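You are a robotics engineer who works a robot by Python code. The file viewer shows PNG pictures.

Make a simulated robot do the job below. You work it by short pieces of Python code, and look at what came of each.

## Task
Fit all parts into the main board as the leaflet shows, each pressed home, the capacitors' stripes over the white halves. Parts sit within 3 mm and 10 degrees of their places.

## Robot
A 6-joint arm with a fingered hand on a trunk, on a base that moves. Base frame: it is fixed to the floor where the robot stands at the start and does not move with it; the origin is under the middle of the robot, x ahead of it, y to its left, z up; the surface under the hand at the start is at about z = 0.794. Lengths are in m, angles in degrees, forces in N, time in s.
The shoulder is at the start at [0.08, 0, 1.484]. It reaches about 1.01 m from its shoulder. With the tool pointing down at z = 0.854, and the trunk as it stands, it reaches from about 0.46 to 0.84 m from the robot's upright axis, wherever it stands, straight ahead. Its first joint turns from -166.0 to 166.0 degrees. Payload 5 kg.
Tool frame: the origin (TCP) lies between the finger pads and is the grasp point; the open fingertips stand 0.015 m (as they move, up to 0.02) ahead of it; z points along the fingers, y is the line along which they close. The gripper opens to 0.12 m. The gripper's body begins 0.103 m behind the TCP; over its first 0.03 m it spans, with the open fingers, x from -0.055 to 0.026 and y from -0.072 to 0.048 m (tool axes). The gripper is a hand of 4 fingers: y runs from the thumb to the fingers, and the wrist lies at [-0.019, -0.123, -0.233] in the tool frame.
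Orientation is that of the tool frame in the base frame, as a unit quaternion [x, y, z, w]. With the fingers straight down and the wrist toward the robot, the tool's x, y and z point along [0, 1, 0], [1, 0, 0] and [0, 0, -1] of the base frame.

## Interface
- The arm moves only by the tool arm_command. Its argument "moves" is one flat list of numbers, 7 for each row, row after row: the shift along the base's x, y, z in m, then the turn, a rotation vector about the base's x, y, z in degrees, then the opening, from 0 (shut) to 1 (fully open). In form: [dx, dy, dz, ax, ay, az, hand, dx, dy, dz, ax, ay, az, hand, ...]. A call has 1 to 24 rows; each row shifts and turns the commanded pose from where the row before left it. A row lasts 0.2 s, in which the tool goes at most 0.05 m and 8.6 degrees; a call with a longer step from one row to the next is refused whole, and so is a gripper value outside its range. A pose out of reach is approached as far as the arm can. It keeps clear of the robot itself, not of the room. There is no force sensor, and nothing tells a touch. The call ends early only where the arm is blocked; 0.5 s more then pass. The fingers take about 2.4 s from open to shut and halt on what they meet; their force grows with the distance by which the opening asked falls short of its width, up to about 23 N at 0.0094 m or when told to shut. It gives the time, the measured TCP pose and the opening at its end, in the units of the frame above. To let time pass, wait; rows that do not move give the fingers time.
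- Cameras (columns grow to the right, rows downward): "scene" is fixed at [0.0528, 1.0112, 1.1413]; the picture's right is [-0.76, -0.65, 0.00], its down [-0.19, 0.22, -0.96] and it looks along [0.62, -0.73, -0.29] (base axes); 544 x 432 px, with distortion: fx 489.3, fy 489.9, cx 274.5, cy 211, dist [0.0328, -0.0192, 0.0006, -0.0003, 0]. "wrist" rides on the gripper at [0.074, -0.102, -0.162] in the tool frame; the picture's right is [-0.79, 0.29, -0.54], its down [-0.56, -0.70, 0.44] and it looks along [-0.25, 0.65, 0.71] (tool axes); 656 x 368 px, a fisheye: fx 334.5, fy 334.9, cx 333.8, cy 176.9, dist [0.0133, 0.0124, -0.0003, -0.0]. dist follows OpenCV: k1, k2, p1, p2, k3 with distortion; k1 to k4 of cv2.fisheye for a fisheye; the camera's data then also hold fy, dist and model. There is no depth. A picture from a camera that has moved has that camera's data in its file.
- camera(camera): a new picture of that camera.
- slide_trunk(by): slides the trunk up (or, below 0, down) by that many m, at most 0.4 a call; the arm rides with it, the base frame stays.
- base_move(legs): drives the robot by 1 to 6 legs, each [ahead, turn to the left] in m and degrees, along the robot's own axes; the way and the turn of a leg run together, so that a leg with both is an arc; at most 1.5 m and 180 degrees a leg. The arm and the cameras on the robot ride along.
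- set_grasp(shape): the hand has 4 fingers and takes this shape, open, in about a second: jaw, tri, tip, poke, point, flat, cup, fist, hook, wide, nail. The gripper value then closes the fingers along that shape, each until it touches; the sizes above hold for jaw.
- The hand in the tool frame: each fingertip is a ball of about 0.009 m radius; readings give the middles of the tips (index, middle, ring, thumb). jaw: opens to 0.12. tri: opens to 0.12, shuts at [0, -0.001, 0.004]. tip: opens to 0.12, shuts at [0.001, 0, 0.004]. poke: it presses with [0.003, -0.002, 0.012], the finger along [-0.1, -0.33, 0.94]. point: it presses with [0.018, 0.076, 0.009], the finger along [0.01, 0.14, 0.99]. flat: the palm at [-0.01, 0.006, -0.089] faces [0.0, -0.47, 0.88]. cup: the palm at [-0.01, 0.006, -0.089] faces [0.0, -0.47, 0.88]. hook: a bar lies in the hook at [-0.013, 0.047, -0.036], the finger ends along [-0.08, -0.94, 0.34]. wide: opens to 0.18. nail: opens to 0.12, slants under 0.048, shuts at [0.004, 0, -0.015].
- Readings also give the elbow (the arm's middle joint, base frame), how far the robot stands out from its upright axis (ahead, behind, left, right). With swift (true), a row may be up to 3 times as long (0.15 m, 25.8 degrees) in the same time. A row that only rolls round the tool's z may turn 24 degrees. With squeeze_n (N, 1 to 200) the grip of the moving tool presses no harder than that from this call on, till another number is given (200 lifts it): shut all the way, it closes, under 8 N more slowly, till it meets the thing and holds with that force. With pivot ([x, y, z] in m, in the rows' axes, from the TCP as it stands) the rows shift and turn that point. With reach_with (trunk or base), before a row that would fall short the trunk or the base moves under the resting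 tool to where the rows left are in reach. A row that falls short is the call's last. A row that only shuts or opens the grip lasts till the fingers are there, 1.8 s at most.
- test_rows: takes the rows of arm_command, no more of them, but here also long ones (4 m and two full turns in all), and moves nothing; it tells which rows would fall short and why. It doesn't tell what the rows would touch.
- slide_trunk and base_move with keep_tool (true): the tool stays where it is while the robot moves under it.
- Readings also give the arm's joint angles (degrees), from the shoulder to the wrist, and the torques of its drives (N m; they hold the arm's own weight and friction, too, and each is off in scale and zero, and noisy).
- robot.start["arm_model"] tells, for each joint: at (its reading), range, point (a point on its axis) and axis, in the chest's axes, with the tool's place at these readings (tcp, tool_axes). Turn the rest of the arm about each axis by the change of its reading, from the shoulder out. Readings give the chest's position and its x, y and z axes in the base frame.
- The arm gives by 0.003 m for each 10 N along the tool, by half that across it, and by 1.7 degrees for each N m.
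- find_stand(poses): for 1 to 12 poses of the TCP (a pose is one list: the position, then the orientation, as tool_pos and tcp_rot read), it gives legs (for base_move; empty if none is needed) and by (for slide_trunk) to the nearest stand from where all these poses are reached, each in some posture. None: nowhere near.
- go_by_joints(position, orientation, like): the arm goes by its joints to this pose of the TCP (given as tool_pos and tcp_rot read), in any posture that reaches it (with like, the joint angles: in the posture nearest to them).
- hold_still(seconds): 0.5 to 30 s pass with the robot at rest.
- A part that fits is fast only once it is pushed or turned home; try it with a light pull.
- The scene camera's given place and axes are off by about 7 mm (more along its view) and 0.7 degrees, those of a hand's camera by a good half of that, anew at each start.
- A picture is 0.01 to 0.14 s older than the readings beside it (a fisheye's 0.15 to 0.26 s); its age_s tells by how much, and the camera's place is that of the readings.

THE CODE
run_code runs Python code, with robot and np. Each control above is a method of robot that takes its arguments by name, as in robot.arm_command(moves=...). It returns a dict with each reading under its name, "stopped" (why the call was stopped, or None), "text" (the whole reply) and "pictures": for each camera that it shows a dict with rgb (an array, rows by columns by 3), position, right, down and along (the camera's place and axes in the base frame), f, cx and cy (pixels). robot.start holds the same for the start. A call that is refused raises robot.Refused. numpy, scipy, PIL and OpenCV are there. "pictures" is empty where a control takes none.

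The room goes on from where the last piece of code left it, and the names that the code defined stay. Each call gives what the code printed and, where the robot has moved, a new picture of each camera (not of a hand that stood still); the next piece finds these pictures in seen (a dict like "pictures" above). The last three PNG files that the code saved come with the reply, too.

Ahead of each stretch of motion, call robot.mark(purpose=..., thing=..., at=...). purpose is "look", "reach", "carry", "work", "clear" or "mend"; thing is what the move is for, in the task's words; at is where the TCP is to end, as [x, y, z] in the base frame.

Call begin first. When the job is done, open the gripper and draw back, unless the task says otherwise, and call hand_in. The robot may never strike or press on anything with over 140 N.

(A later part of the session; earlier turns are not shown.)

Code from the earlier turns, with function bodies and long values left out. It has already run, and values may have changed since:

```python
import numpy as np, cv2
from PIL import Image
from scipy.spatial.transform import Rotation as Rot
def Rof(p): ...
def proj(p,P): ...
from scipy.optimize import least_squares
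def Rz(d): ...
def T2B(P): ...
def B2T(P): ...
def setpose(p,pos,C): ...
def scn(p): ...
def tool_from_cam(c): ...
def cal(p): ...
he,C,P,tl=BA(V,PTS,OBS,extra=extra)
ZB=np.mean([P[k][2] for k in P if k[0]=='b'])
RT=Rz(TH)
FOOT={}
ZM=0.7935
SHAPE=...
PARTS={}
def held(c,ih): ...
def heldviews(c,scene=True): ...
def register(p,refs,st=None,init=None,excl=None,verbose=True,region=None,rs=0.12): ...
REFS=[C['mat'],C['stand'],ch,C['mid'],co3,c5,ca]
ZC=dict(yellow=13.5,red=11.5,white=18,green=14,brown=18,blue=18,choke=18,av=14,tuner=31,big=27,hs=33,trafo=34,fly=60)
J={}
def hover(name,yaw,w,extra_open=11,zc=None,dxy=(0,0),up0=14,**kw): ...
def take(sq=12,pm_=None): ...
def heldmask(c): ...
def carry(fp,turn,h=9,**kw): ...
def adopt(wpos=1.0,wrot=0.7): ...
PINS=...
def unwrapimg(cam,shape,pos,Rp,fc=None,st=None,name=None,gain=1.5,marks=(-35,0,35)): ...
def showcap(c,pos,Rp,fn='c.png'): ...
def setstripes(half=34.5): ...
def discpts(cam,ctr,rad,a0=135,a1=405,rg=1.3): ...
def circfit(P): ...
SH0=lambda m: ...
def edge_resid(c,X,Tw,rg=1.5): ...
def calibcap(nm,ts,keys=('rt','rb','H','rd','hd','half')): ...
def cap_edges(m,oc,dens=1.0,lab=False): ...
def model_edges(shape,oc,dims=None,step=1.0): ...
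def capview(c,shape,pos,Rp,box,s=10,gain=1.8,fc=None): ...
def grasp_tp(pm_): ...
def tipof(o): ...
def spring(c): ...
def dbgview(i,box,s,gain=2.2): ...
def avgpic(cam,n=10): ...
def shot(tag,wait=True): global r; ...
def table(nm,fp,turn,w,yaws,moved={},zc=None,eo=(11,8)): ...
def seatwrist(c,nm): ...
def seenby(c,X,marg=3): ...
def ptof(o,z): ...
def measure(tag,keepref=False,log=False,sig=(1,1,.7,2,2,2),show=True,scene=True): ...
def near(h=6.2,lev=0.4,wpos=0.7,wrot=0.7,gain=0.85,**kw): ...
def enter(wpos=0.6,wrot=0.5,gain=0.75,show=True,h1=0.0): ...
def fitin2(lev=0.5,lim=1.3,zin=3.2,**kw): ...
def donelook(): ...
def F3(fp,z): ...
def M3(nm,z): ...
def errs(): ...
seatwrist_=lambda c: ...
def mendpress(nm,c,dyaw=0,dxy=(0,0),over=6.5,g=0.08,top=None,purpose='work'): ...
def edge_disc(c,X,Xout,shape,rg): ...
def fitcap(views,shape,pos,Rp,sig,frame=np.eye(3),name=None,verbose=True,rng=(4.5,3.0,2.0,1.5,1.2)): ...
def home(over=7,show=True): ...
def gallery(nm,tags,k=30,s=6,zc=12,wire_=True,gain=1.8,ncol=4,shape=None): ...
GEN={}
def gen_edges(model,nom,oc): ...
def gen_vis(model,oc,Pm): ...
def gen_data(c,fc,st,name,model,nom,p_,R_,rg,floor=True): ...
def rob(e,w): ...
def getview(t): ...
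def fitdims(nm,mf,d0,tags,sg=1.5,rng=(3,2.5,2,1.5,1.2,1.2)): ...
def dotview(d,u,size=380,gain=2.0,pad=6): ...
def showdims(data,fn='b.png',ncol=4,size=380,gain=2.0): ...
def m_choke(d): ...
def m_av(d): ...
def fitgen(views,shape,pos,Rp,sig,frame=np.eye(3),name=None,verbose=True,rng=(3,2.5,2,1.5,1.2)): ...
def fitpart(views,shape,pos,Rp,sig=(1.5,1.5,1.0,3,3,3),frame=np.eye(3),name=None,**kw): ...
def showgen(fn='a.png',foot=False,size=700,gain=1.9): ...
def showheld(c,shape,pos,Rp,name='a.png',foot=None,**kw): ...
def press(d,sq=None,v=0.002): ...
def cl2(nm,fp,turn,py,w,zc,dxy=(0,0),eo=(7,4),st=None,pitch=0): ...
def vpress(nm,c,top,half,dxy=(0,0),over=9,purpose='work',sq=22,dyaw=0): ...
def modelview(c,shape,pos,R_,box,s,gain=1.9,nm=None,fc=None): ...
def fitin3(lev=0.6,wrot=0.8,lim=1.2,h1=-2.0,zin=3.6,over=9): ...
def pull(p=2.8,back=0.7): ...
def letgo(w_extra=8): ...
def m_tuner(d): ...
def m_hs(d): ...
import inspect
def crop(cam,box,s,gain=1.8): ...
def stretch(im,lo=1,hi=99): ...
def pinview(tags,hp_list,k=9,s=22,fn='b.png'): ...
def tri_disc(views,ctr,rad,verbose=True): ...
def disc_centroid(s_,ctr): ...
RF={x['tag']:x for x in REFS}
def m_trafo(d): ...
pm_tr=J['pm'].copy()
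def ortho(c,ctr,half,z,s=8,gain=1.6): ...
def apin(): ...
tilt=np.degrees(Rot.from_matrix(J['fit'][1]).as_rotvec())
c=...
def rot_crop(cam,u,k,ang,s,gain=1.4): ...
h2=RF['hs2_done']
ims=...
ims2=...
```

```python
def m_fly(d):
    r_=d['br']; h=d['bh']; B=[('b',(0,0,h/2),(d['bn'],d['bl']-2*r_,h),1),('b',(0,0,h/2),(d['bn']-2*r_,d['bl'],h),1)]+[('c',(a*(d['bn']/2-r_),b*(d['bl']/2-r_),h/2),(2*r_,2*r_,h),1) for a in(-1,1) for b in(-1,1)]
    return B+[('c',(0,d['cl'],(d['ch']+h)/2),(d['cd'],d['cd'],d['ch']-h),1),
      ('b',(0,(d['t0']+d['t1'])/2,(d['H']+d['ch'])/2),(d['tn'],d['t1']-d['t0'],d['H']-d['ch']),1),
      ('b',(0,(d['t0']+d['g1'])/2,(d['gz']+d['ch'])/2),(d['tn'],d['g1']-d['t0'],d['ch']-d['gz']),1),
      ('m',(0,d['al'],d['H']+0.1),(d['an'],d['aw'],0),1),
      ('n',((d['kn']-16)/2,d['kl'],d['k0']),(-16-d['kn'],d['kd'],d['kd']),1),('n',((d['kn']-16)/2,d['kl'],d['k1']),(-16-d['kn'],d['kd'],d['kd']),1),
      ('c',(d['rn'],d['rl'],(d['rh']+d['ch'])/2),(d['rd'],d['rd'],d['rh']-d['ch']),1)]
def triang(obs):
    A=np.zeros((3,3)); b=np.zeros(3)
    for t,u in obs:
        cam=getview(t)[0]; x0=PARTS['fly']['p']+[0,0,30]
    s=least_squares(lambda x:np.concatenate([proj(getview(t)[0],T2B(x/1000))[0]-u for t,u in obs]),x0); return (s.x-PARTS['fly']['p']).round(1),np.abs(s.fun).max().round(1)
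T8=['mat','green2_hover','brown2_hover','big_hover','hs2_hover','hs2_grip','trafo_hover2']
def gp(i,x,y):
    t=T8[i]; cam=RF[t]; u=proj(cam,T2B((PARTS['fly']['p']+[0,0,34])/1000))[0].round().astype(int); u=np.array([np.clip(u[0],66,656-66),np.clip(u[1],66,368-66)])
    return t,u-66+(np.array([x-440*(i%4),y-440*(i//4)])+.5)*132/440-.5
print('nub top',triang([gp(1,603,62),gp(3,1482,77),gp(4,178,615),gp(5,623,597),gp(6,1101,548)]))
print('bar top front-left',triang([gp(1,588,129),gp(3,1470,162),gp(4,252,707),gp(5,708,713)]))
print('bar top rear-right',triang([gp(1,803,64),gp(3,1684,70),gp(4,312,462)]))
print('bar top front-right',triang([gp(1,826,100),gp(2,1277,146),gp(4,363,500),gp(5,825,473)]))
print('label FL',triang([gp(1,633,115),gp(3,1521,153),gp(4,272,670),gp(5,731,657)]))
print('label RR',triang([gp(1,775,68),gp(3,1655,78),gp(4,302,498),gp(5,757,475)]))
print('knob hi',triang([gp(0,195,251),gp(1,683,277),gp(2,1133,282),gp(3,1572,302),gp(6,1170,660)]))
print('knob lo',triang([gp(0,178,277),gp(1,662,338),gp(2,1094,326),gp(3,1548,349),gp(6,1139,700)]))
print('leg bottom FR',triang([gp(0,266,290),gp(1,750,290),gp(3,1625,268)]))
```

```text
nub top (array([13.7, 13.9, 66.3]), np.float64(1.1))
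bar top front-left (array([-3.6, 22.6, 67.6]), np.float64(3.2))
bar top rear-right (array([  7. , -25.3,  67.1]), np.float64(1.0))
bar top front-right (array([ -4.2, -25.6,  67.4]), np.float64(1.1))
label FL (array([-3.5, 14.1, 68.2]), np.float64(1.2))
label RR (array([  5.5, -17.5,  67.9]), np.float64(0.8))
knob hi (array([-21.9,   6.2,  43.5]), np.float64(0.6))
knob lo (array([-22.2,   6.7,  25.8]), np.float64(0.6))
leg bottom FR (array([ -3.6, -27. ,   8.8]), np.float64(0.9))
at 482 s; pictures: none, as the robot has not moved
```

```python
PARTS['fly']['p'][0]+=1.2
dfl=dict(bn=38,bl=47.5,bh=7,br=7,cl=4,cd=37,ch=56.5,tn=11.3,t0=-26,t1=22.5,H=67,g1=-15,gz=9,al=-1.7,an=9,aw=31.5,kn=-23.5,kl=6.3,k0=25.8,k1=43.5,kd=8,rn=12.5,rl=13.9,rh=66.5,rd=8)
ftags=['mat','green2_hover','brown2_hover','big_hover','hs2_hover','hs2_grip','trafo_hover2','green1_hover','blue2_hover','s:trafo_done']
offf,df2,data=fitdims('fly',m_fly,dfl,ftags,sg=1.2,rng=(2.5,2,1.5,1.2,1.2)); showdims(data,'a.png',ncol=5,size=380,gain=2.8)
```

```text
fly [0.19 2.3 ] {'bn': 37.12, 'bl': 45.27, 'bh': 10.34, 'br': 7.85, 'cl': 3.54, 'cd': 37.62, 'ch': 55.58, 'tn': 9.5, 't0': -30.56, 't1': 20.88, 'H': 67.29, 'g1': -16.76, 'gz': 8.93, 'al': -4.23, 'an': 9.37, 'aw': 30.57, 'kn': -24.13, 'kl': 3.99, 'k0': 25.38, 'k1': 43.39, 'kd': 8.1, 'rn': 12.01, 'rl': 11.31, 'rh': 65.95, 'rd': 8.15} cost/w 0.40
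at 482 s; pictures: a.png
```

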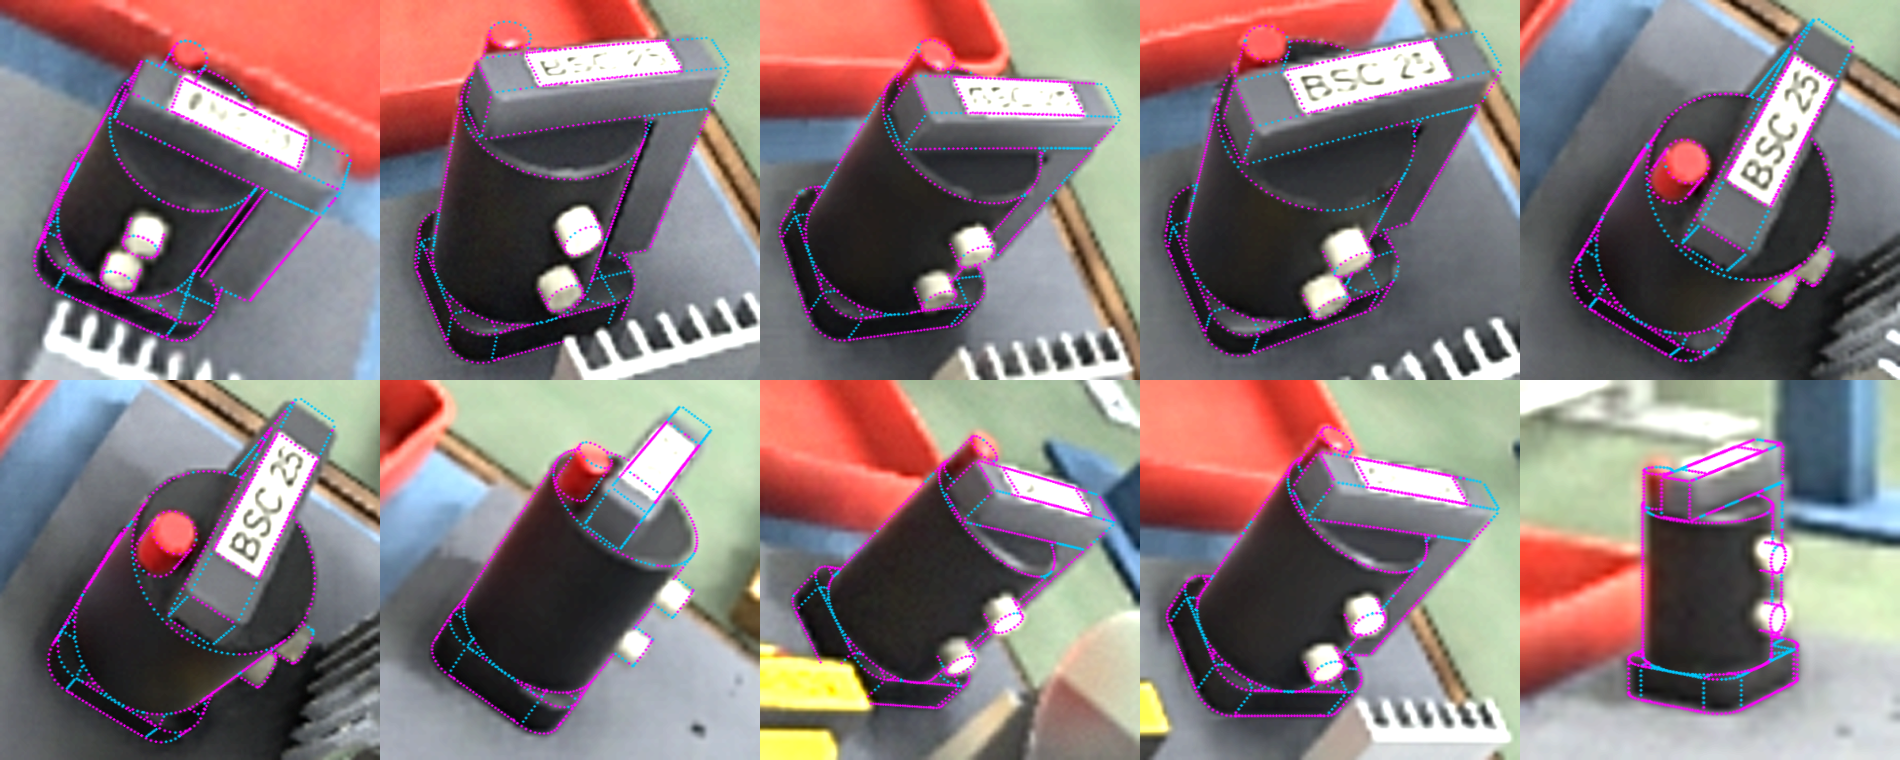

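```python
PARTS['fly']['p'][:2]+=offf
_m_fly=m_fly
def m_fly2(d):
    m=_m_fly(dict(d,tn=11.7,t1=20.5)); k,ce,sz,_=m[7]; m[7]=(k,ce,sz,0); return m
d1={k:v for k,v in df2.items() if k not in('tn','t1')}; d1.update(t0=-28.3,g1=-16.5)
offf,df3,data=fitdims('fly',m_fly2,d1,ftags,sg=0.6,rng=(1.5,1.2,1.2,1.0)); showdims(data,'a.png',ncol=5,size=380,gain=2.8)
SHAPE['fly']=[('b',0,0,0,10.5,38,46,0),('c',0,3.7,0,56,38,38,0),('b',0,-4,9,67.5,12,49,0),('b',-20,4,21,48,9,8.5,0),('c',12,11.3,55,66,8.5,8.5,0)]
for py,w,zc,dxy in ((-1,37.6,50,(0,3.7)),(-1,37.6,54,(0,3.7)),(-1,11.7,64,(0,-4)),(-91,50,50,(0,-3)),(-30,37.6,48,(0,3.7)),(-45,37.6,45,(0,3.7)),(30,37.6,48,(0,3.7))): cl2('fly','fly',0,py,w,zc,dxy)
```

```text
fly [-0.02  0.04] {'bn': 37.14, 'bl': 45.26, 'bh': 10.41, 'br': 7.99, 'cl': 3.56, 'cd': 37.69, 'ch': 55.74, 't0': -29.38, 'H': 67.23, 'g1': -17.28, 'gz': 10.1, 'al': -4.32, 'an': 9.37, 'aw': 30.62, 'kn': -24.12, 'kl': 3.94, 'k0': 25.38, 'k1': 43.38, 'kd': 8.09, 'rn': 12.02, 'rl': 11.19, 'rh': 65.88, 'rd': 8.19} cost/w 0.33
fly fly -1>-1 w 37.6 zc 50 (99, None) (22.9, 'white1') [ 57. -58. -35.] [ 89. -64.   3.]
fly fly -1>-1 w 37.6 zc 54 (99, None) (26.1, 'white1') [ 58. -58. -35.] [ 90. -65.   3.]
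fly fly -1>-1 w 11.7 zc 64 (99, None) (39.4, 'white1') [ 59. -60. -35.] [ 91. -66.   3.]
fly fly -91>-91 w 50 zc 50 (99, None) (9.7, 'hs2') [ 36. -74.  85.] [  58. -100.  103.]
fly fly -30>-30 w 37.6 zc 48 (99, None) (26.2, 'red1') [ 64. -55.   7.] [ 86. -71.  41.]
fly fly -45>-45 w 37.6 zc 45 (99, None) (25.5, 'red1') [ 62. -58.  29.] [ 82. -78.  58.]
fly fly 30>30 w 37.6 zc 48 (99, None) (20.1, 'hs2') [ 30. -63. -77.] [ 83. -69. -38.]
at 482 s; pictures: a.png
```

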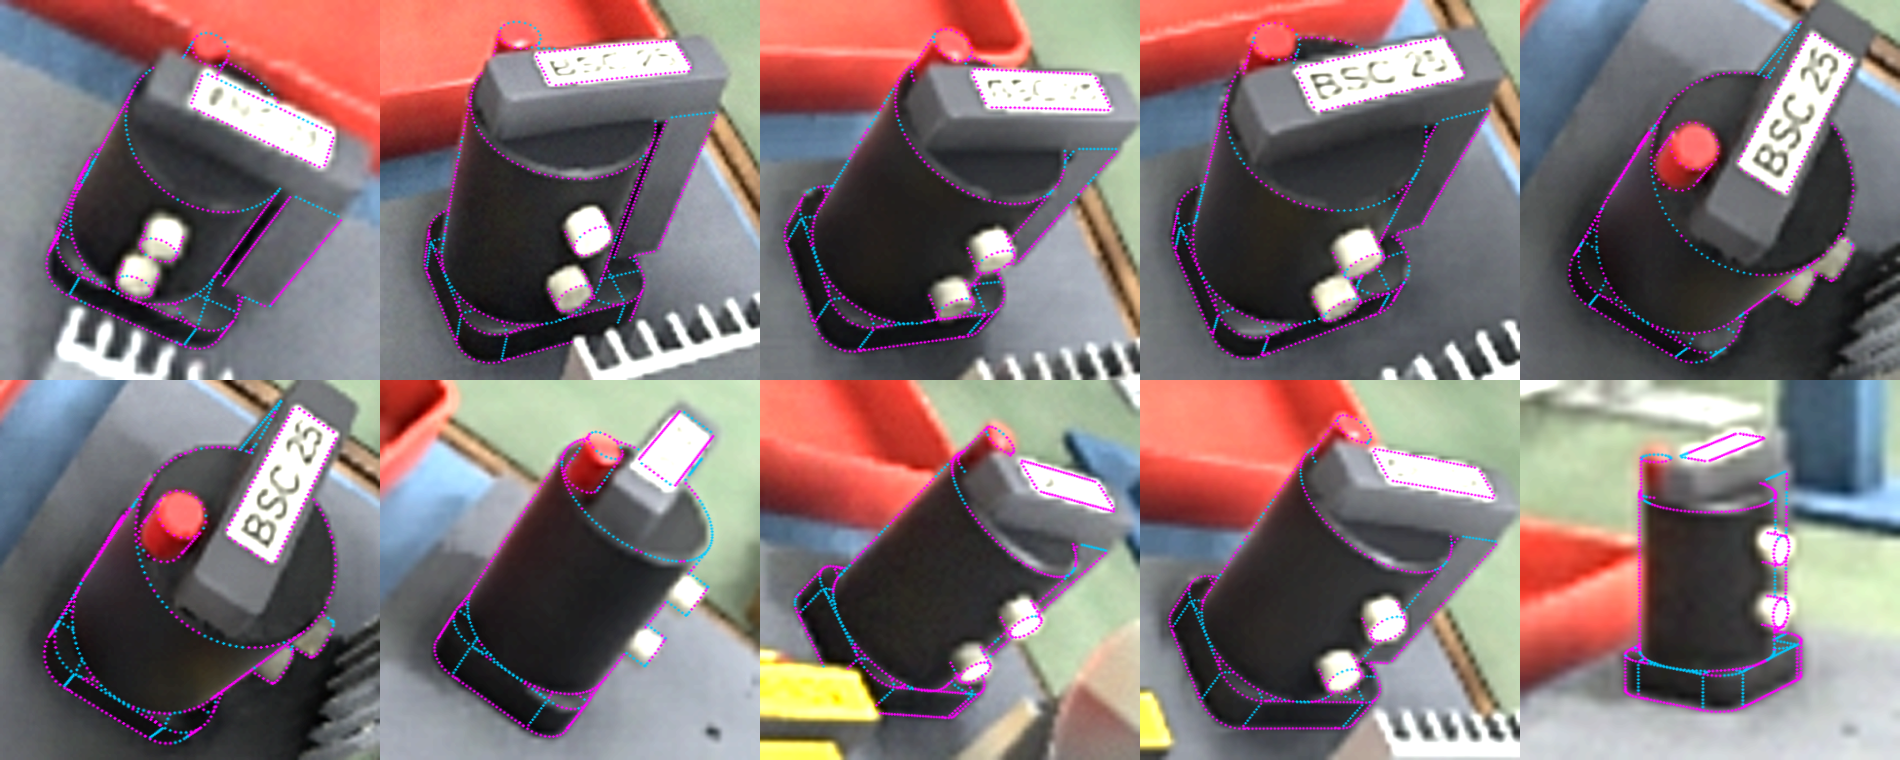

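```python
GEN['fly']=m_fly2(df3); ZC['fly']=47; PARTS['fly']['p'][:2]+=offf; print(PARTS['fly'])
c=hover('fly',-90.5,51.8,extra_open=11,zc=47,dxy=(1.3,-3.5),up0=18); showgen('a.png'); print(errs())
for i in (0,3): print((c['tp']+c['tR']@(np.array(c['tips'][i])*1000)-J['pm']).round(1))
```

```text
{'shape': 'fly', 'p': array([785.5102651 ,  73.98927071, 793.5       ]), 'yaw': 0.0, 'on': 'mat'}
h 895 rows 17 ends [2.3, 11.2]
ik ok True lo [-16.  14.   0.  47. -36. -83.  21.] hi [ 16.  41.   0.  93. -14. -62.  80.]
t 486.0 T [0.7847 0.0687 0.8813] err mm [2.1 1.  0.9] deg [-0.01 -0.11  0.44] w 0.062 tau [0.34, 25.75, -3.06, 12.14, -1.22, 0.58, 0.08]
fly_hover ncc 0.74 n 6144 last 0.07 tool [784.78  69.42 878.85] vis-cmd [ 2.15  1.78 -1.51] deg [ 0.12 -0.07  0.56]
fit [-0.24  0.54  0.08 -0.21 -0.16  0.89] +- [0.06 0.07 0.14 0.09 0.09 0.14] n [497, 478] cost/w 0.31
part [785.38  74.39 793.58] map [785.51  73.99 793.5 ]
(array([ 4.5,  0.2, -0.3]), array([-0.01, -0.11,  0.55]), [16.4, 41.8, 0.0, 45.8, -36.3, -79.1, 79.5], [0.7668, 0.1903, 0.8801])
[ -0.6 -45.3  81.6]
[-0.8 36.5 82.2]
at 486 s; pictures: scene, wrist, a.png
```

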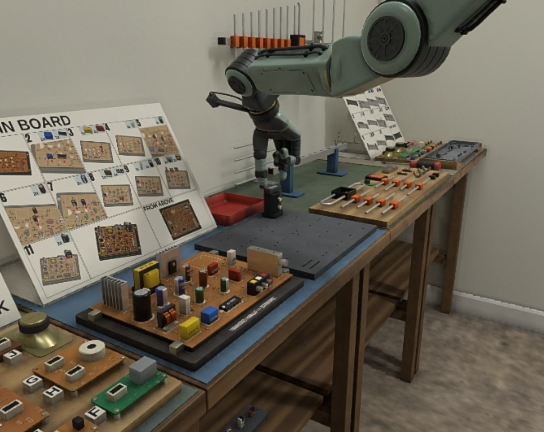

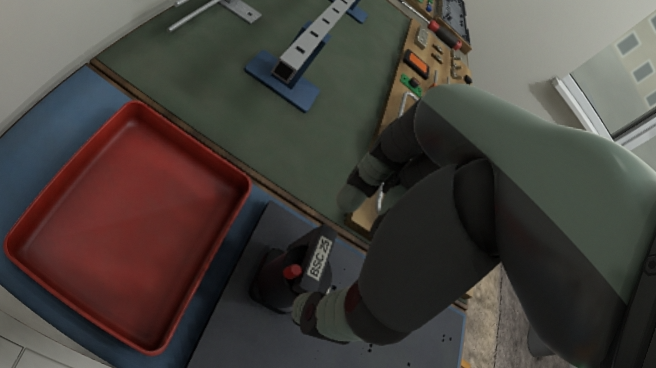

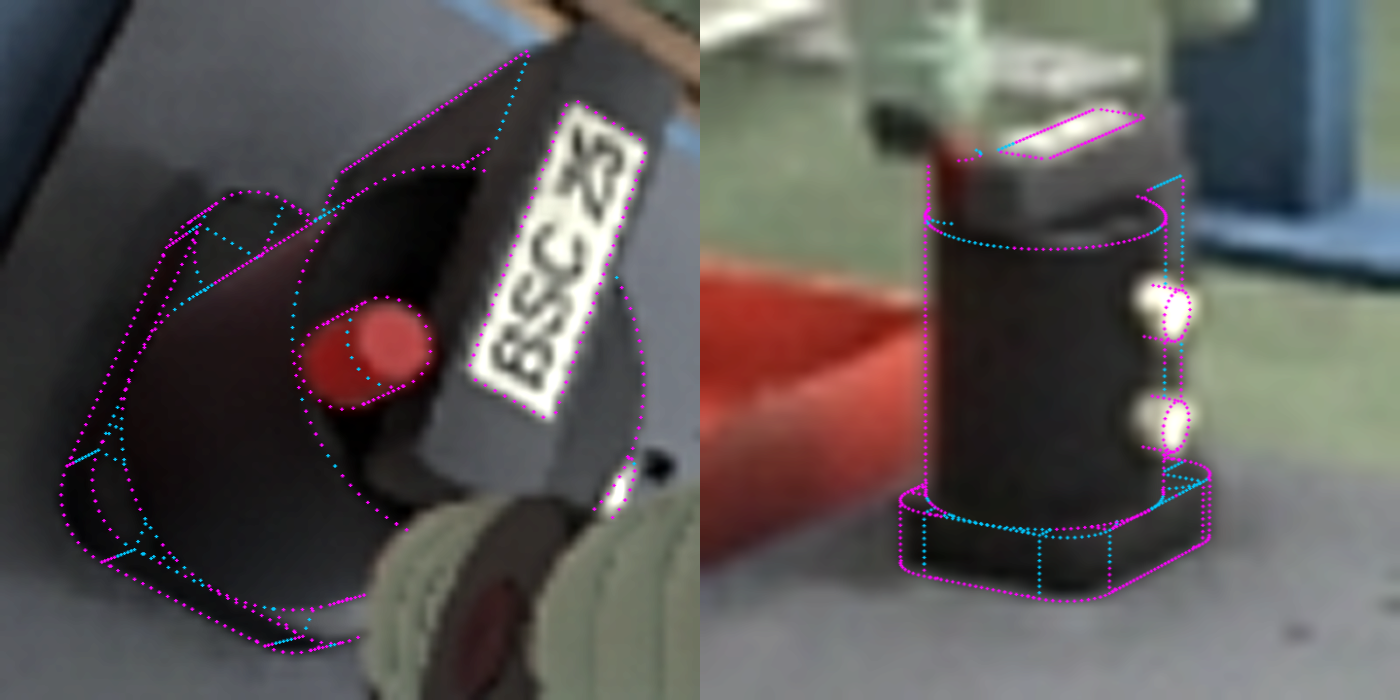

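```python
c=take(22,pm_=J['pm'])
for i in (0,3): print((c['tp']+c['tR']@(np.array(c['tips'][i])*1000)-J['pm']).round(1))
showgen('a.png'); print(errs())
```

```text
corr [  0.1   0.7 -33.9]
t 489.5 grip w 0.0451 tips [-0.0005, 0.0324, 0.0052] [-0.0002, -0.032, 0.003] err [ 4.5  1.7 -0. ] None
fly_grip ncc 0.97 n 7739 last 0.03 tool [784.45  70.01 845.04] vis-cmd [ 1.74  1.69 -1.47] deg [ 0.15 -0.13  0.54]
fit [ 0.14 -0.76  0.07 -0.23 -0.33  1.24] +- [0.07 0.09 0.14 0.1  0.11 0.15] n [378, 389] cost/w 0.25
in hand [ 1.16 -3.34 51.48]
[ -1.4 -36.8  46.3]
[-1.1 27.6 48.6]
(array([ 4.5,  1.7, -0. ]), array([-0.01, -0.11,  0.55]), [16.2, 43.7, 0.0, 36.5, -37.4, -73.2, 84.3], [0.7665, 0.1924, 0.8465])
at 489 s; pictures: scene, wrist, a.png
```

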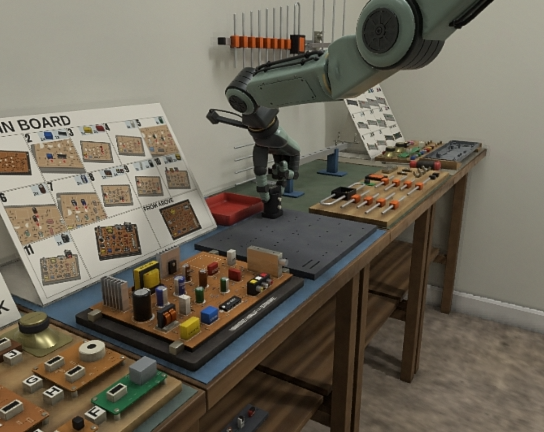

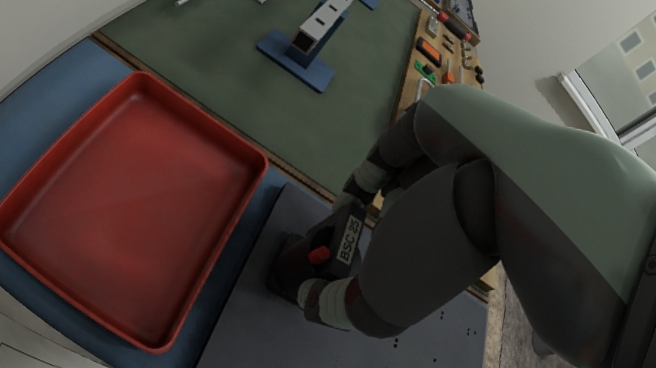

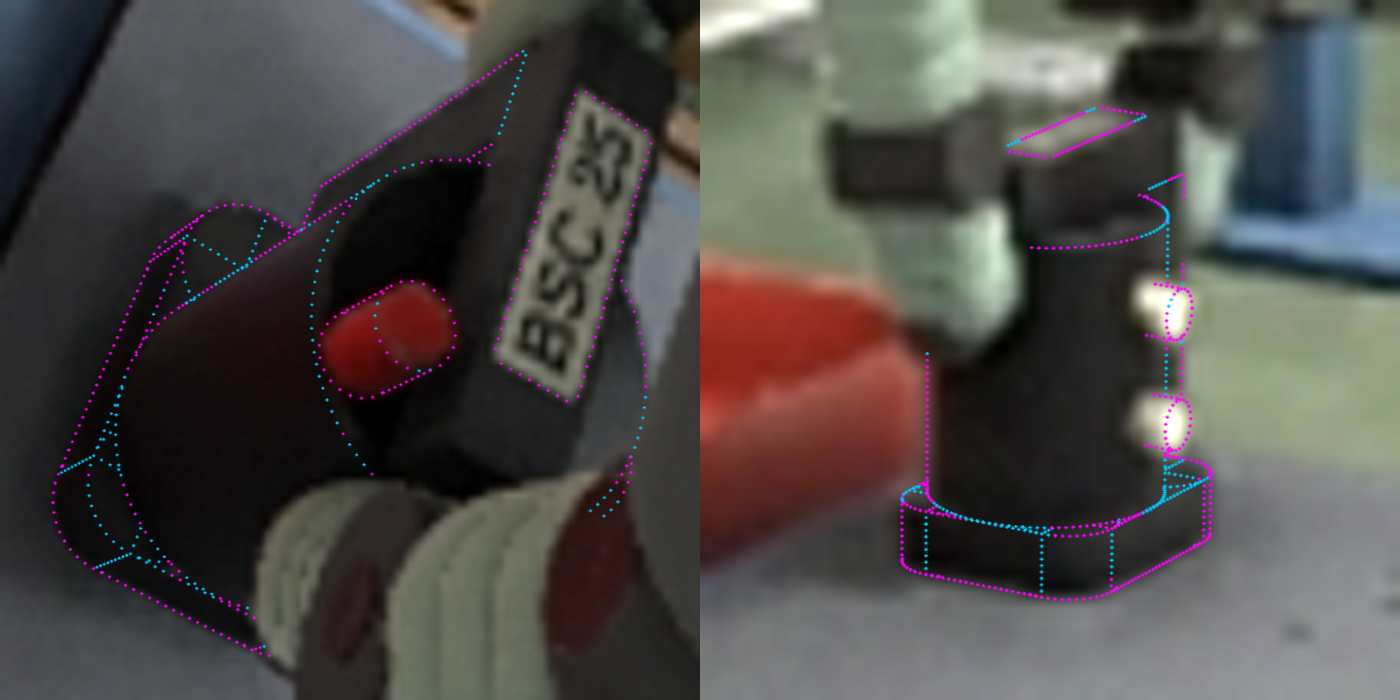

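```python
pm_fl=PARTS['fly']['p'].copy(); c=carry('fly',0,11,marg=11,up0=13,vmax=34); print(errs())
s_=scn(c['scene']); u=proj(s_,T2B(pm_fl/1000))[0].round().astype(int); box=(u[0]-20,u[1]-12,u[0]+20,u[1]+12); s=24
im=stretch(cv2.resize(s_['rgb'][box[1]:box[3],box[0]:box[2]].astype(np.float32),None,fx=s,fy=s,interpolation=cv2.INTER_CUBIC),20,99.5)
for a,b in PINS['fly']:
    q=(proj(s_,T2B((pm_fl+[a,b,0])/1000))[0]-box[:2]+.5)*s; cv2.circle(im,tuple(int(x) for x in q),3,(255,0,0),-1)
im2=np.ascontiguousarray(ortho(c,pm_fl,28,ZM*1000,10,2.2))
for a,b in PINS['fly']: cv2.circle(im2,(int((28-b)*10),int((28-a)*10)),3,(255,0,0),-1)
Image.fromarray(np.hstack([im[:560],im2])).save('b.png')
```

```text
h 882 rows 15 ends [99, 12.4]
ik ok True lo [ -13.   30.    0.   36.  -37. -104.   80.] hi [ 16.  44.   0.  67. -36. -73. 100.]
t 493.0 T [0.7342 0.3822 0.867 ] err mm [ 2.6  2.2 -0.1] deg [-0.11  0.01  0.56] w 0.0446 tau [1.44, 23.62, -2.58, 11.53, -1.47, -0.02, 0.3]
fly_over ncc 0.90 n 10441 last 0.29 tool [733.6  381.35 864.4 ] vis-cmd [ 1.99  1.33 -2.71] deg [0.1  0.1  0.33]
fit [ 0.2  -0.65 -1.19 -0.31 -0.37  0.63] +- [0.05 0.07 0.11 0.09 0.08 0.14] n [422, 466] cost/w 0.31
pred [ 0.11 -1.09  9.53] fit [ 0.07 -0.64 10.72] rot [-0.6  0.3 -0.3] top [ 0.13 -0.53] tips [-0.0005, 0.0324, 0.0052] [-0.0002, -0.032, 0.003] tau [1.69, 22.66, -2.69, 12.1, -1.49, 0.03, 0.15]
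(array([ 2.7,  2.5, -0. ]), array([-0.11,  0.01,  0.56]), [-13.4, 31.2, 0.0, 62.9, -36.5, -102.5, 100.0], [0.6653, 0.4928, 0.8671])
at 493 s; pictures: scene, wrist, a.png, b.png
```

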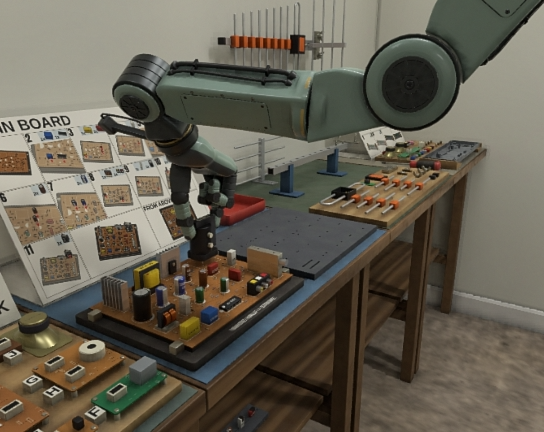

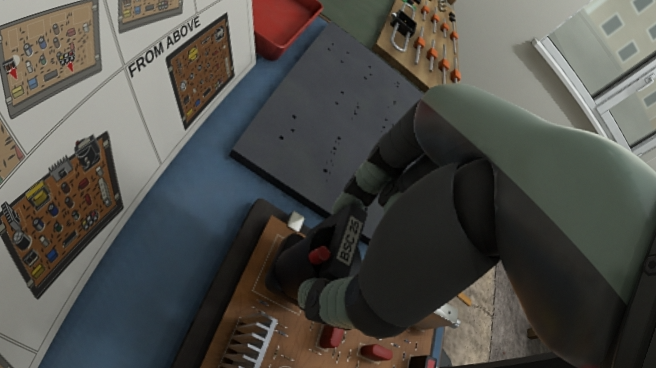

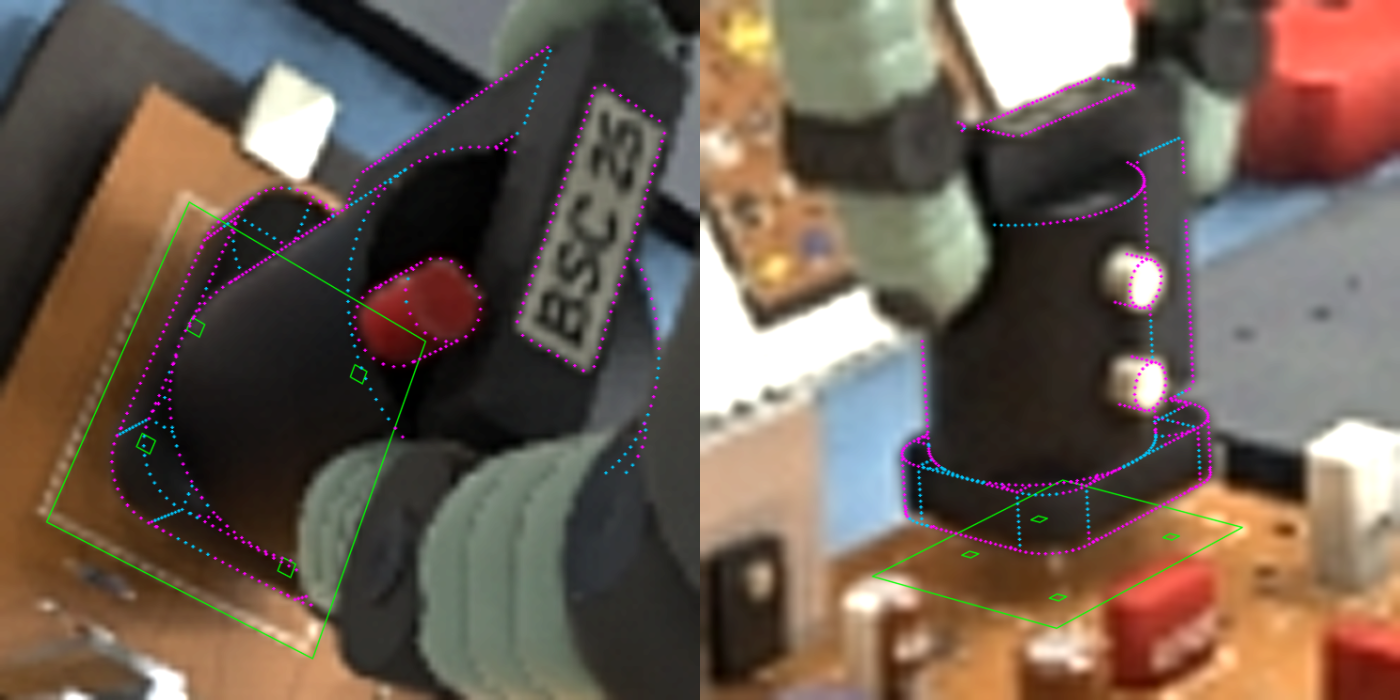

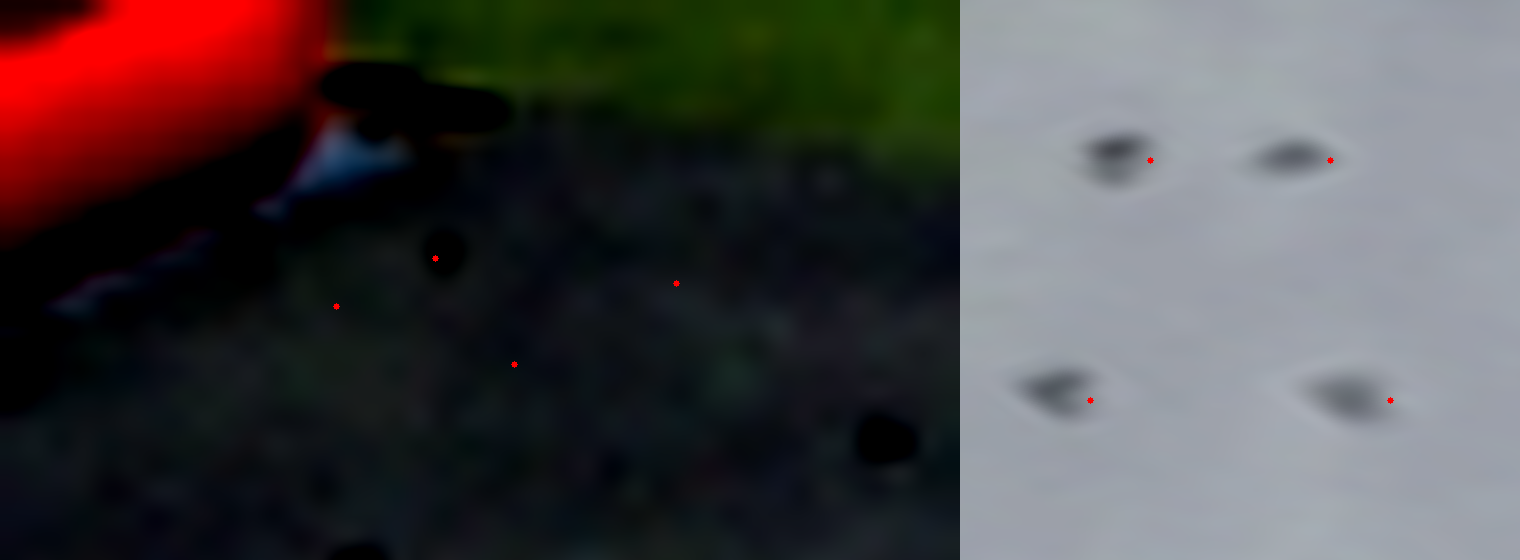

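```python
c=J['all']['over']; REFS[:]=[x for x in REFS if x is not c]
def rereg(c,n=3,region=None,nref=4):
    sc_=lambda rf:np.linalg.norm(rf['position']-c['position'])+0.1*np.linalg.norm(Rof(rf)-Rof(c))
    refs=sorted([x for x in REFS if x is not c],key=sc_)[:nref]+[C['mid'],C['mat']]; print([x['tag'] for x in refs])
    p=c['raw'] if 'raw' in c else C.get(c['tag']); cc=c
    for i in range(n): cc=register(p,refs,st=c['state'],init=cc,excl=c.get('excl'),region=region)
    return cc
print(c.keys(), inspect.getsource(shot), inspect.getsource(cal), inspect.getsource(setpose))
```

```text
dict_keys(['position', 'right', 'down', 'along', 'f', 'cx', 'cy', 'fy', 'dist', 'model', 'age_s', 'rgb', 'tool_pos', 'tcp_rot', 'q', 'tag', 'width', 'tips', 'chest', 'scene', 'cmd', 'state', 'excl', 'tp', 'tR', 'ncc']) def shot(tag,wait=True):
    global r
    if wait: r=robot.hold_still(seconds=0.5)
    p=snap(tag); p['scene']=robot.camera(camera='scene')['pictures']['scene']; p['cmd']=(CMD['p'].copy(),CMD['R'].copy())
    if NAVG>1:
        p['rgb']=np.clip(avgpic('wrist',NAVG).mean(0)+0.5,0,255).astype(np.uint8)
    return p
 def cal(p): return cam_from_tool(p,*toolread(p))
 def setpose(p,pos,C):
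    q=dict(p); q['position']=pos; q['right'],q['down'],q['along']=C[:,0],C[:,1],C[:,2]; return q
at 493 s; pictures: none, as the robot has not moved
```

```python
def rereg(c,n=3,region=None,nref=4):
    sc_=lambda rf:np.linalg.norm(rf['position']-c['position'])+0.1*np.linalg.norm(Rof(rf)-Rof(c))
    refs=sorted([x for x in REFS if x is not c],key=sc_)[:nref]+[C['mid'],C['mat']]; print([x['tag'] for x in refs]); cc=c
    for i in range(n): cc=register(c,refs,st=c['state'],init=cc,excl=c.get('excl'),region=region)
    return cc
ca=rereg(c,2); cb=rereg(c,2,'board'); cm=rereg(c,2,'mat')
def outl(cc):
    im=np.ascontiguousarray(ortho(cc,FOOT['fly'],32,ZB*1000,9,2.0)); f=FOOT['fly']
    cv2.rectangle(im,(int((32-f[3]/2)*9),int((32-f[2]/2)*9)),(int((32+f[3]/2)*9),int((32+f[2]/2)*9)),(0,255,0),1); return im
def math_(cc):
    ctr=np.array([760,115]); im=np.ascontiguousarray(ortho(cc,ctr,72,ZM*1000,4,2.2))
    for p_,pins in((pm_fl,PINS['fly']),(pm_tr,[(-a,-b) for a,b in PINS['trafo']]),(np.array([731.2,68.9]),PINS['hs'])):
        for a,b in pins: cv2.circle(im,(int((72-(p_[1]+b-ctr[1]))*4),int((72-(p_[0]+a-ctr[0]))*4)),1,(255,0,0),-1)
    return im
Image.fromarray(np.vstack([np.hstack([outl(x) for x in(c,cb,RF['trafo_hover'])]),np.hstack([math_(x) for x in(c,cb,cm)])])).save('a.png')
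```

```text
['hs2_over', 'trafo_hover2', 'relay_done', 'relay_over3', 'mid', 'mat']
fly_over ncc 0.90 n 10484 last 0.34 tool [733.45 380.57 863.34] vis-cmd [ 1.84  0.55 -3.77] deg [ 0.16 -0.07  0.3 ]
fly_over ncc 0.90 n 10485 last 0.34 tool [733.45 380.56 863.33] vis-cmd [ 1.84  0.54 -3.78] deg [ 0.16 -0.07  0.3 ]
['hs2_over', 'trafo_hover2', 'relay_done', 'relay_over3', 'mid', 'mat']
fly_over ncc 0.21 n 2039 last 0.72 tool [737.76 379.71 862.89] vis-cmd [ 6.15 -0.31 -4.22] deg [ 0.18 -0.17  0.43]
fly_over ncc 0.23 n 2049 last 0.78 tool [737.51 379.61 862.84] vis-cmd [ 5.9  -0.41 -4.27] deg [ 0.18 -0.17  0.43]
['hs2_over', 'trafo_hover2', 'relay_done', 'relay_over3', 'mid', 'mat']
fly_over ncc 0.95 n 8118 last 0.49 tool [732.95 381.48 864.87] vis-cmd [ 1.35  1.46 -2.24] deg [ 0.2  -0.07  0.44]
fly_over ncc 0.95 n 8118 last 0.49 tool [732.95 381.48 864.87] vis-cmd [ 1.35  1.46 -2.24] deg [ 0.2  -0.07  0.44]
at 493 s; pictures: a.png
```

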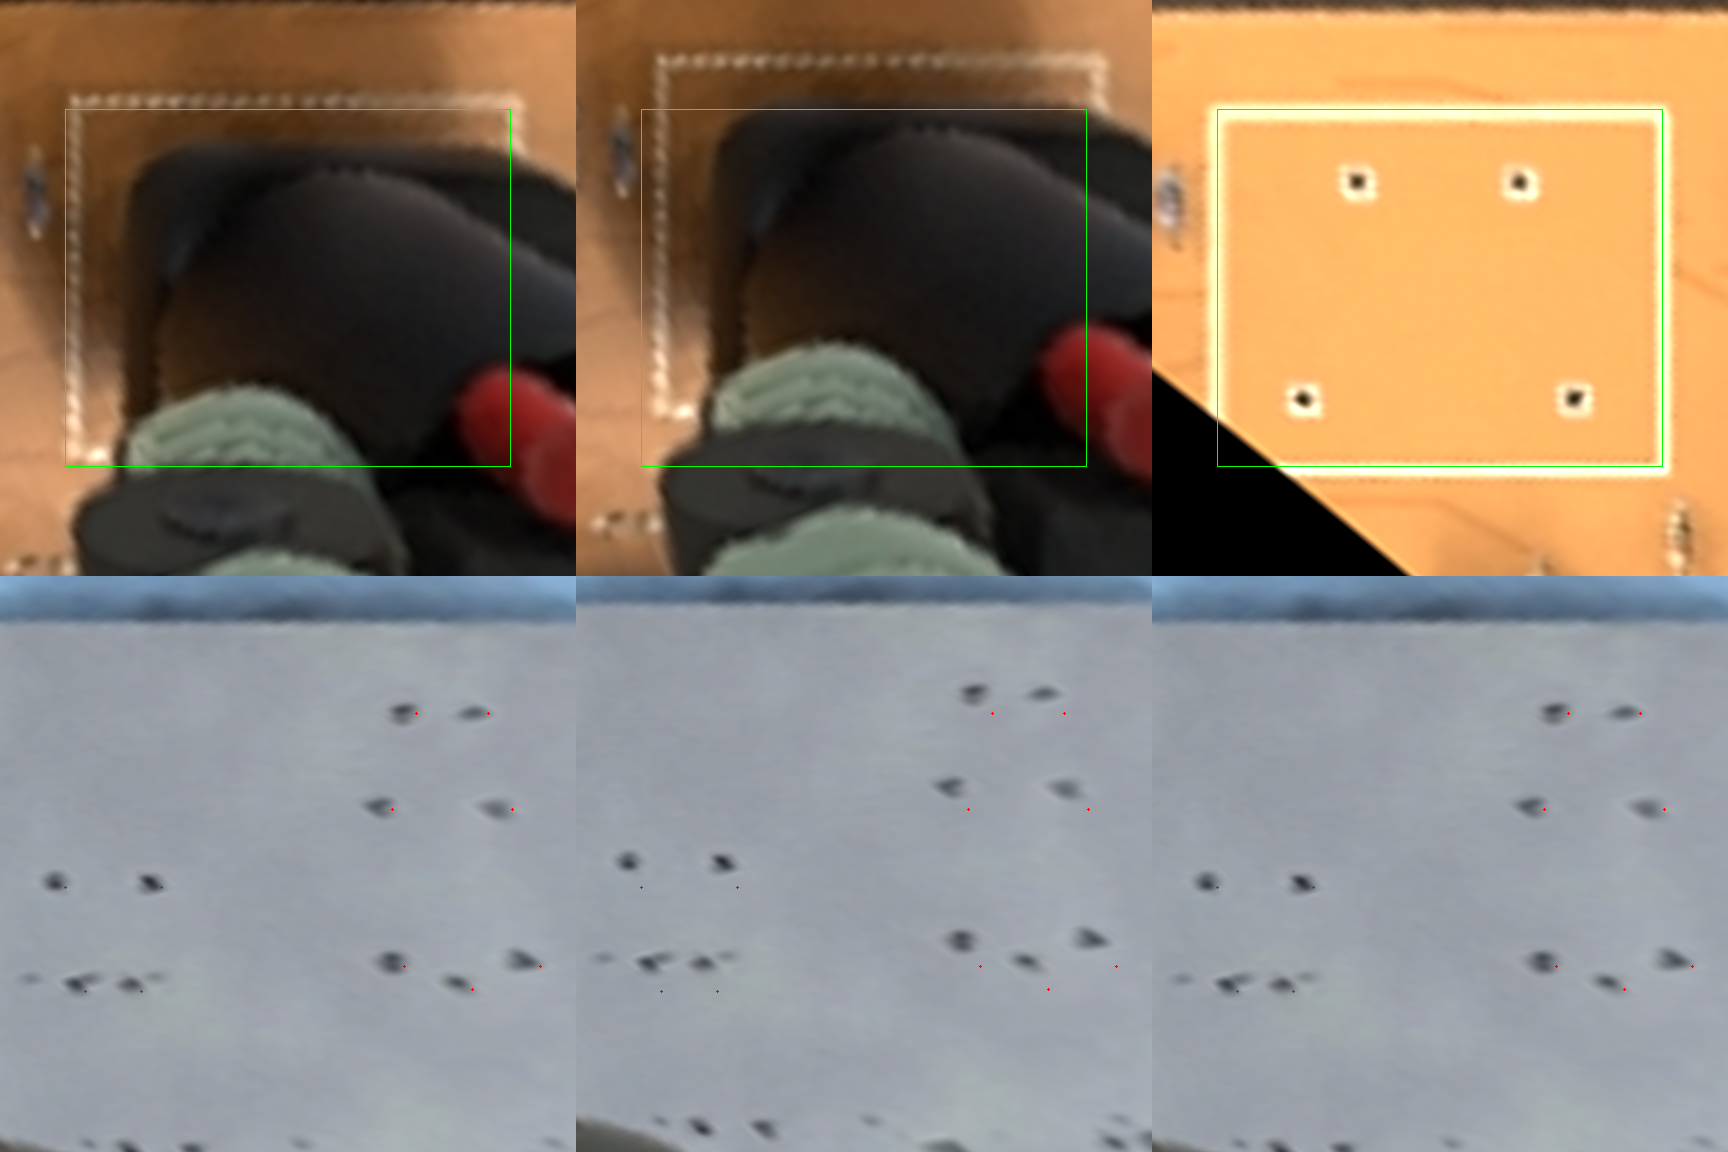

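```python
def outline_off(cam,fp,segs,verbose=True,rg=2.6):
    f=FOOT[fp]; G=cam['rgb'][...,2].astype(np.float32); out={}
    for side,(t0,t1) in segs.items():
        t=np.arange(t0,t1,0.25); d=np.arange(-rg,rg+.01,0.05); sg=1 if side[0]=='+' else -1
        if side[1]=='n': X=np.stack(np.broadcast_arrays(f[0]+sg*f[2]/2+d[None],f[1]+t[:,None],ZB*1000),-1)
        else: X=np.stack(np.broadcast_arrays(f[0]+t[:,None],f[1]+sg*f[3]/2+d[None],ZB*1000),-1)
        uv=proj(cam,T2B(X.reshape(-1,3)/1000)).reshape(len(t),len(d),2).astype(np.float32); pr=cv2.remap(G,uv[...,0],uv[...,1],cv2.INTER_CUBIC).mean(0)
        pr=pr-np.linspace(pr[:5].mean(),pr[-5:].mean(),len(d)); w=np.clip(pr-0.5*pr.max(),0,None); out[side]=round(float((w*d).sum()/w.sum()),2)
    if verbose: print(cam.get('tag','scene'),out)
    return out
ALL={'+n':(-22,22),'+l':(-6,17),'-l':(-17,17),'-n':(-22,14)}
outline_off(RF['trafo_hover'],'fly',ALL); outline_off(RF['trafo_done'],'fly',{'+n':(-22,0),'-l':(-17,17),'-n':(-22,18)}); outline_off(RF['hs2_done'],'fly',{'+n':(-22,22),'+l':(5,17),'-l':(5,17)})
s0=scn(RF['trafo_done']['scene']); outline_off(s0,'fly',{'+n':(-20,20),'+l':(-15,15),'-l':(-15,15),'-n':(5,22)},rg=5)
SEG={'+n':(-15,22),'+l':(-15,17)}
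def tie(c,dz):
    cc=setpose(c,c['position']+np.array([0,0,dz/1000]),Rof(c))
    for i in range(3):
        o=outline_off(cc,'fly',SEG,verbose=i==0); cc=setpose(cc,cc['position']-T2B([o['+n'],o['+l'],0])/1000,Rof(c))
    tp,tR=tool_from_cam(cc); cc['tp']=B2T(tp)*1000; cc['tR']=RT.T@tR; print('vis-cmd',(cc['tp']-B2T(c['cmd'][0])*1000).round(2)); return cc
for dz in (0,0.9):
    ct=tie(c,dz); pos,Rp=held(ct,J['ih']); o=fitpart(heldviews(ct),'fly',pos,Rp,sig=(1,1,1,2,2,2),name='fly',rng=(2,1.5,1.2))
    print('pred',(pos-J['tgt']).round(2),'fit',(o[0]-J['tgt']).round(2),np.degrees(Rot.from_matrix(o[1]).as_rotvec()).round(1))
Image.fromarray(ortho(s0,FOOT['fly'],32,ZB*1000,9,1.5)).save('a.png')
```

```text
trafo_hover {'+n': -0.25, '+l': 0.21, '-l': -0.07, '-n': -0.41}
trafo_done {'+n': -0.21, '-l': 0.98, '-n': -0.12}
hs2_done {'+n': 0.22, '+l': 0.03, '-l': 0.12}
scene {'+n': -0.26, '+l': 0.08, '-l': 0.08, '-n': 0.27}
fly_over {'+n': 1.0, '+l': -0.98}
vis-cmd [ 1.    2.29 -2.71]
fit [ 0.36  0.84  1.63 -0.37  0.5  -0.56] +- [0.05 0.07 0.11 0.1  0.08 0.14] n [419, 457] cost/w 0.35
pred [-0.88 -0.13  9.53] fit [-0.85  0.48 11.17] [-0.6  0.4 -0.2]
fly_over {'+n': 0.77, '+l': -1.26}
vis-cmd [ 1.22  2.58 -1.81]
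fit [ 0.09  0.48  0.85 -0.26  0.29 -0.63] +- [0.05 0.07 0.11 0.09 0.08 0.14] n [427, 465] cost/w 0.30
pred [-0.66  0.16 10.43] fit [-0.76  0.47 11.28] [-0.5  0.2 -0.3]
at 493 s; pictures: a.png
```

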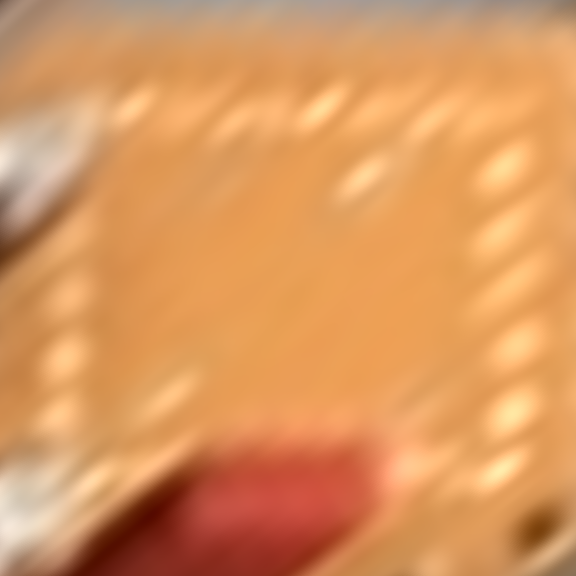

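```python
REFS.append(ct); J['c']=ct; J['fit']=o; J['pred']=(pos,Rp); J['all']['over']=ct
c=near(h=7.6,lev=0.7,wpos=1,wrot=0.9,gain=0.95); outline_off(c,'fly',SEG); print(ptof(J['fit'],-5.7), errs())
HP=[('s',np.array([-12,15,0])),('s',np.array([-12,-15,0])),('s',np.array([12,9,0]))]
pinview(['over','near'],HP)
```

```text
align [ 0.68 -0.77 -3.71] [ 0.4 -0.1  0.2]
fly_near ncc 0.99 n 12176 last 0.03 tool [733.4  381.09 862.1 ] vis-cmd [ 1.15  1.8  -1.3 ] deg [ 0.07 -0.23  0.13]
fit [-0.54 -0.13 -0.04 -0.15 -0.38 -1.  ] +- [0.05 0.07 0.11 0.1  0.08 0.14] n [416, 455] cost/w 0.28
pred [ 0.21 -0.76  8.12] fit [-0.56 -0.72  8.16] rot [-0.3  0.1  0.8] top [-0.55 -0.66] tips [-0.0005, 0.0324, 0.0052] [-0.0011, -0.0318, 0.0029] tau [0.71, 23.32, -2.76, 11.36, -1.53, -0.03, 0.21]
fly_near {'+n': -0.04, '+l': -0.01}
[-0.57 -0.76  2.46] (array([4.2, 1.3, 1. ]), array([-0.16, -0.36,  0.32]), [-13.2, 30.9, 0.0, 62.9, -36.3, -101.8, 100.2], [0.6678, 0.4912, 0.8644])
at 495 s; pictures: scene, wrist, a.png, b.png
```

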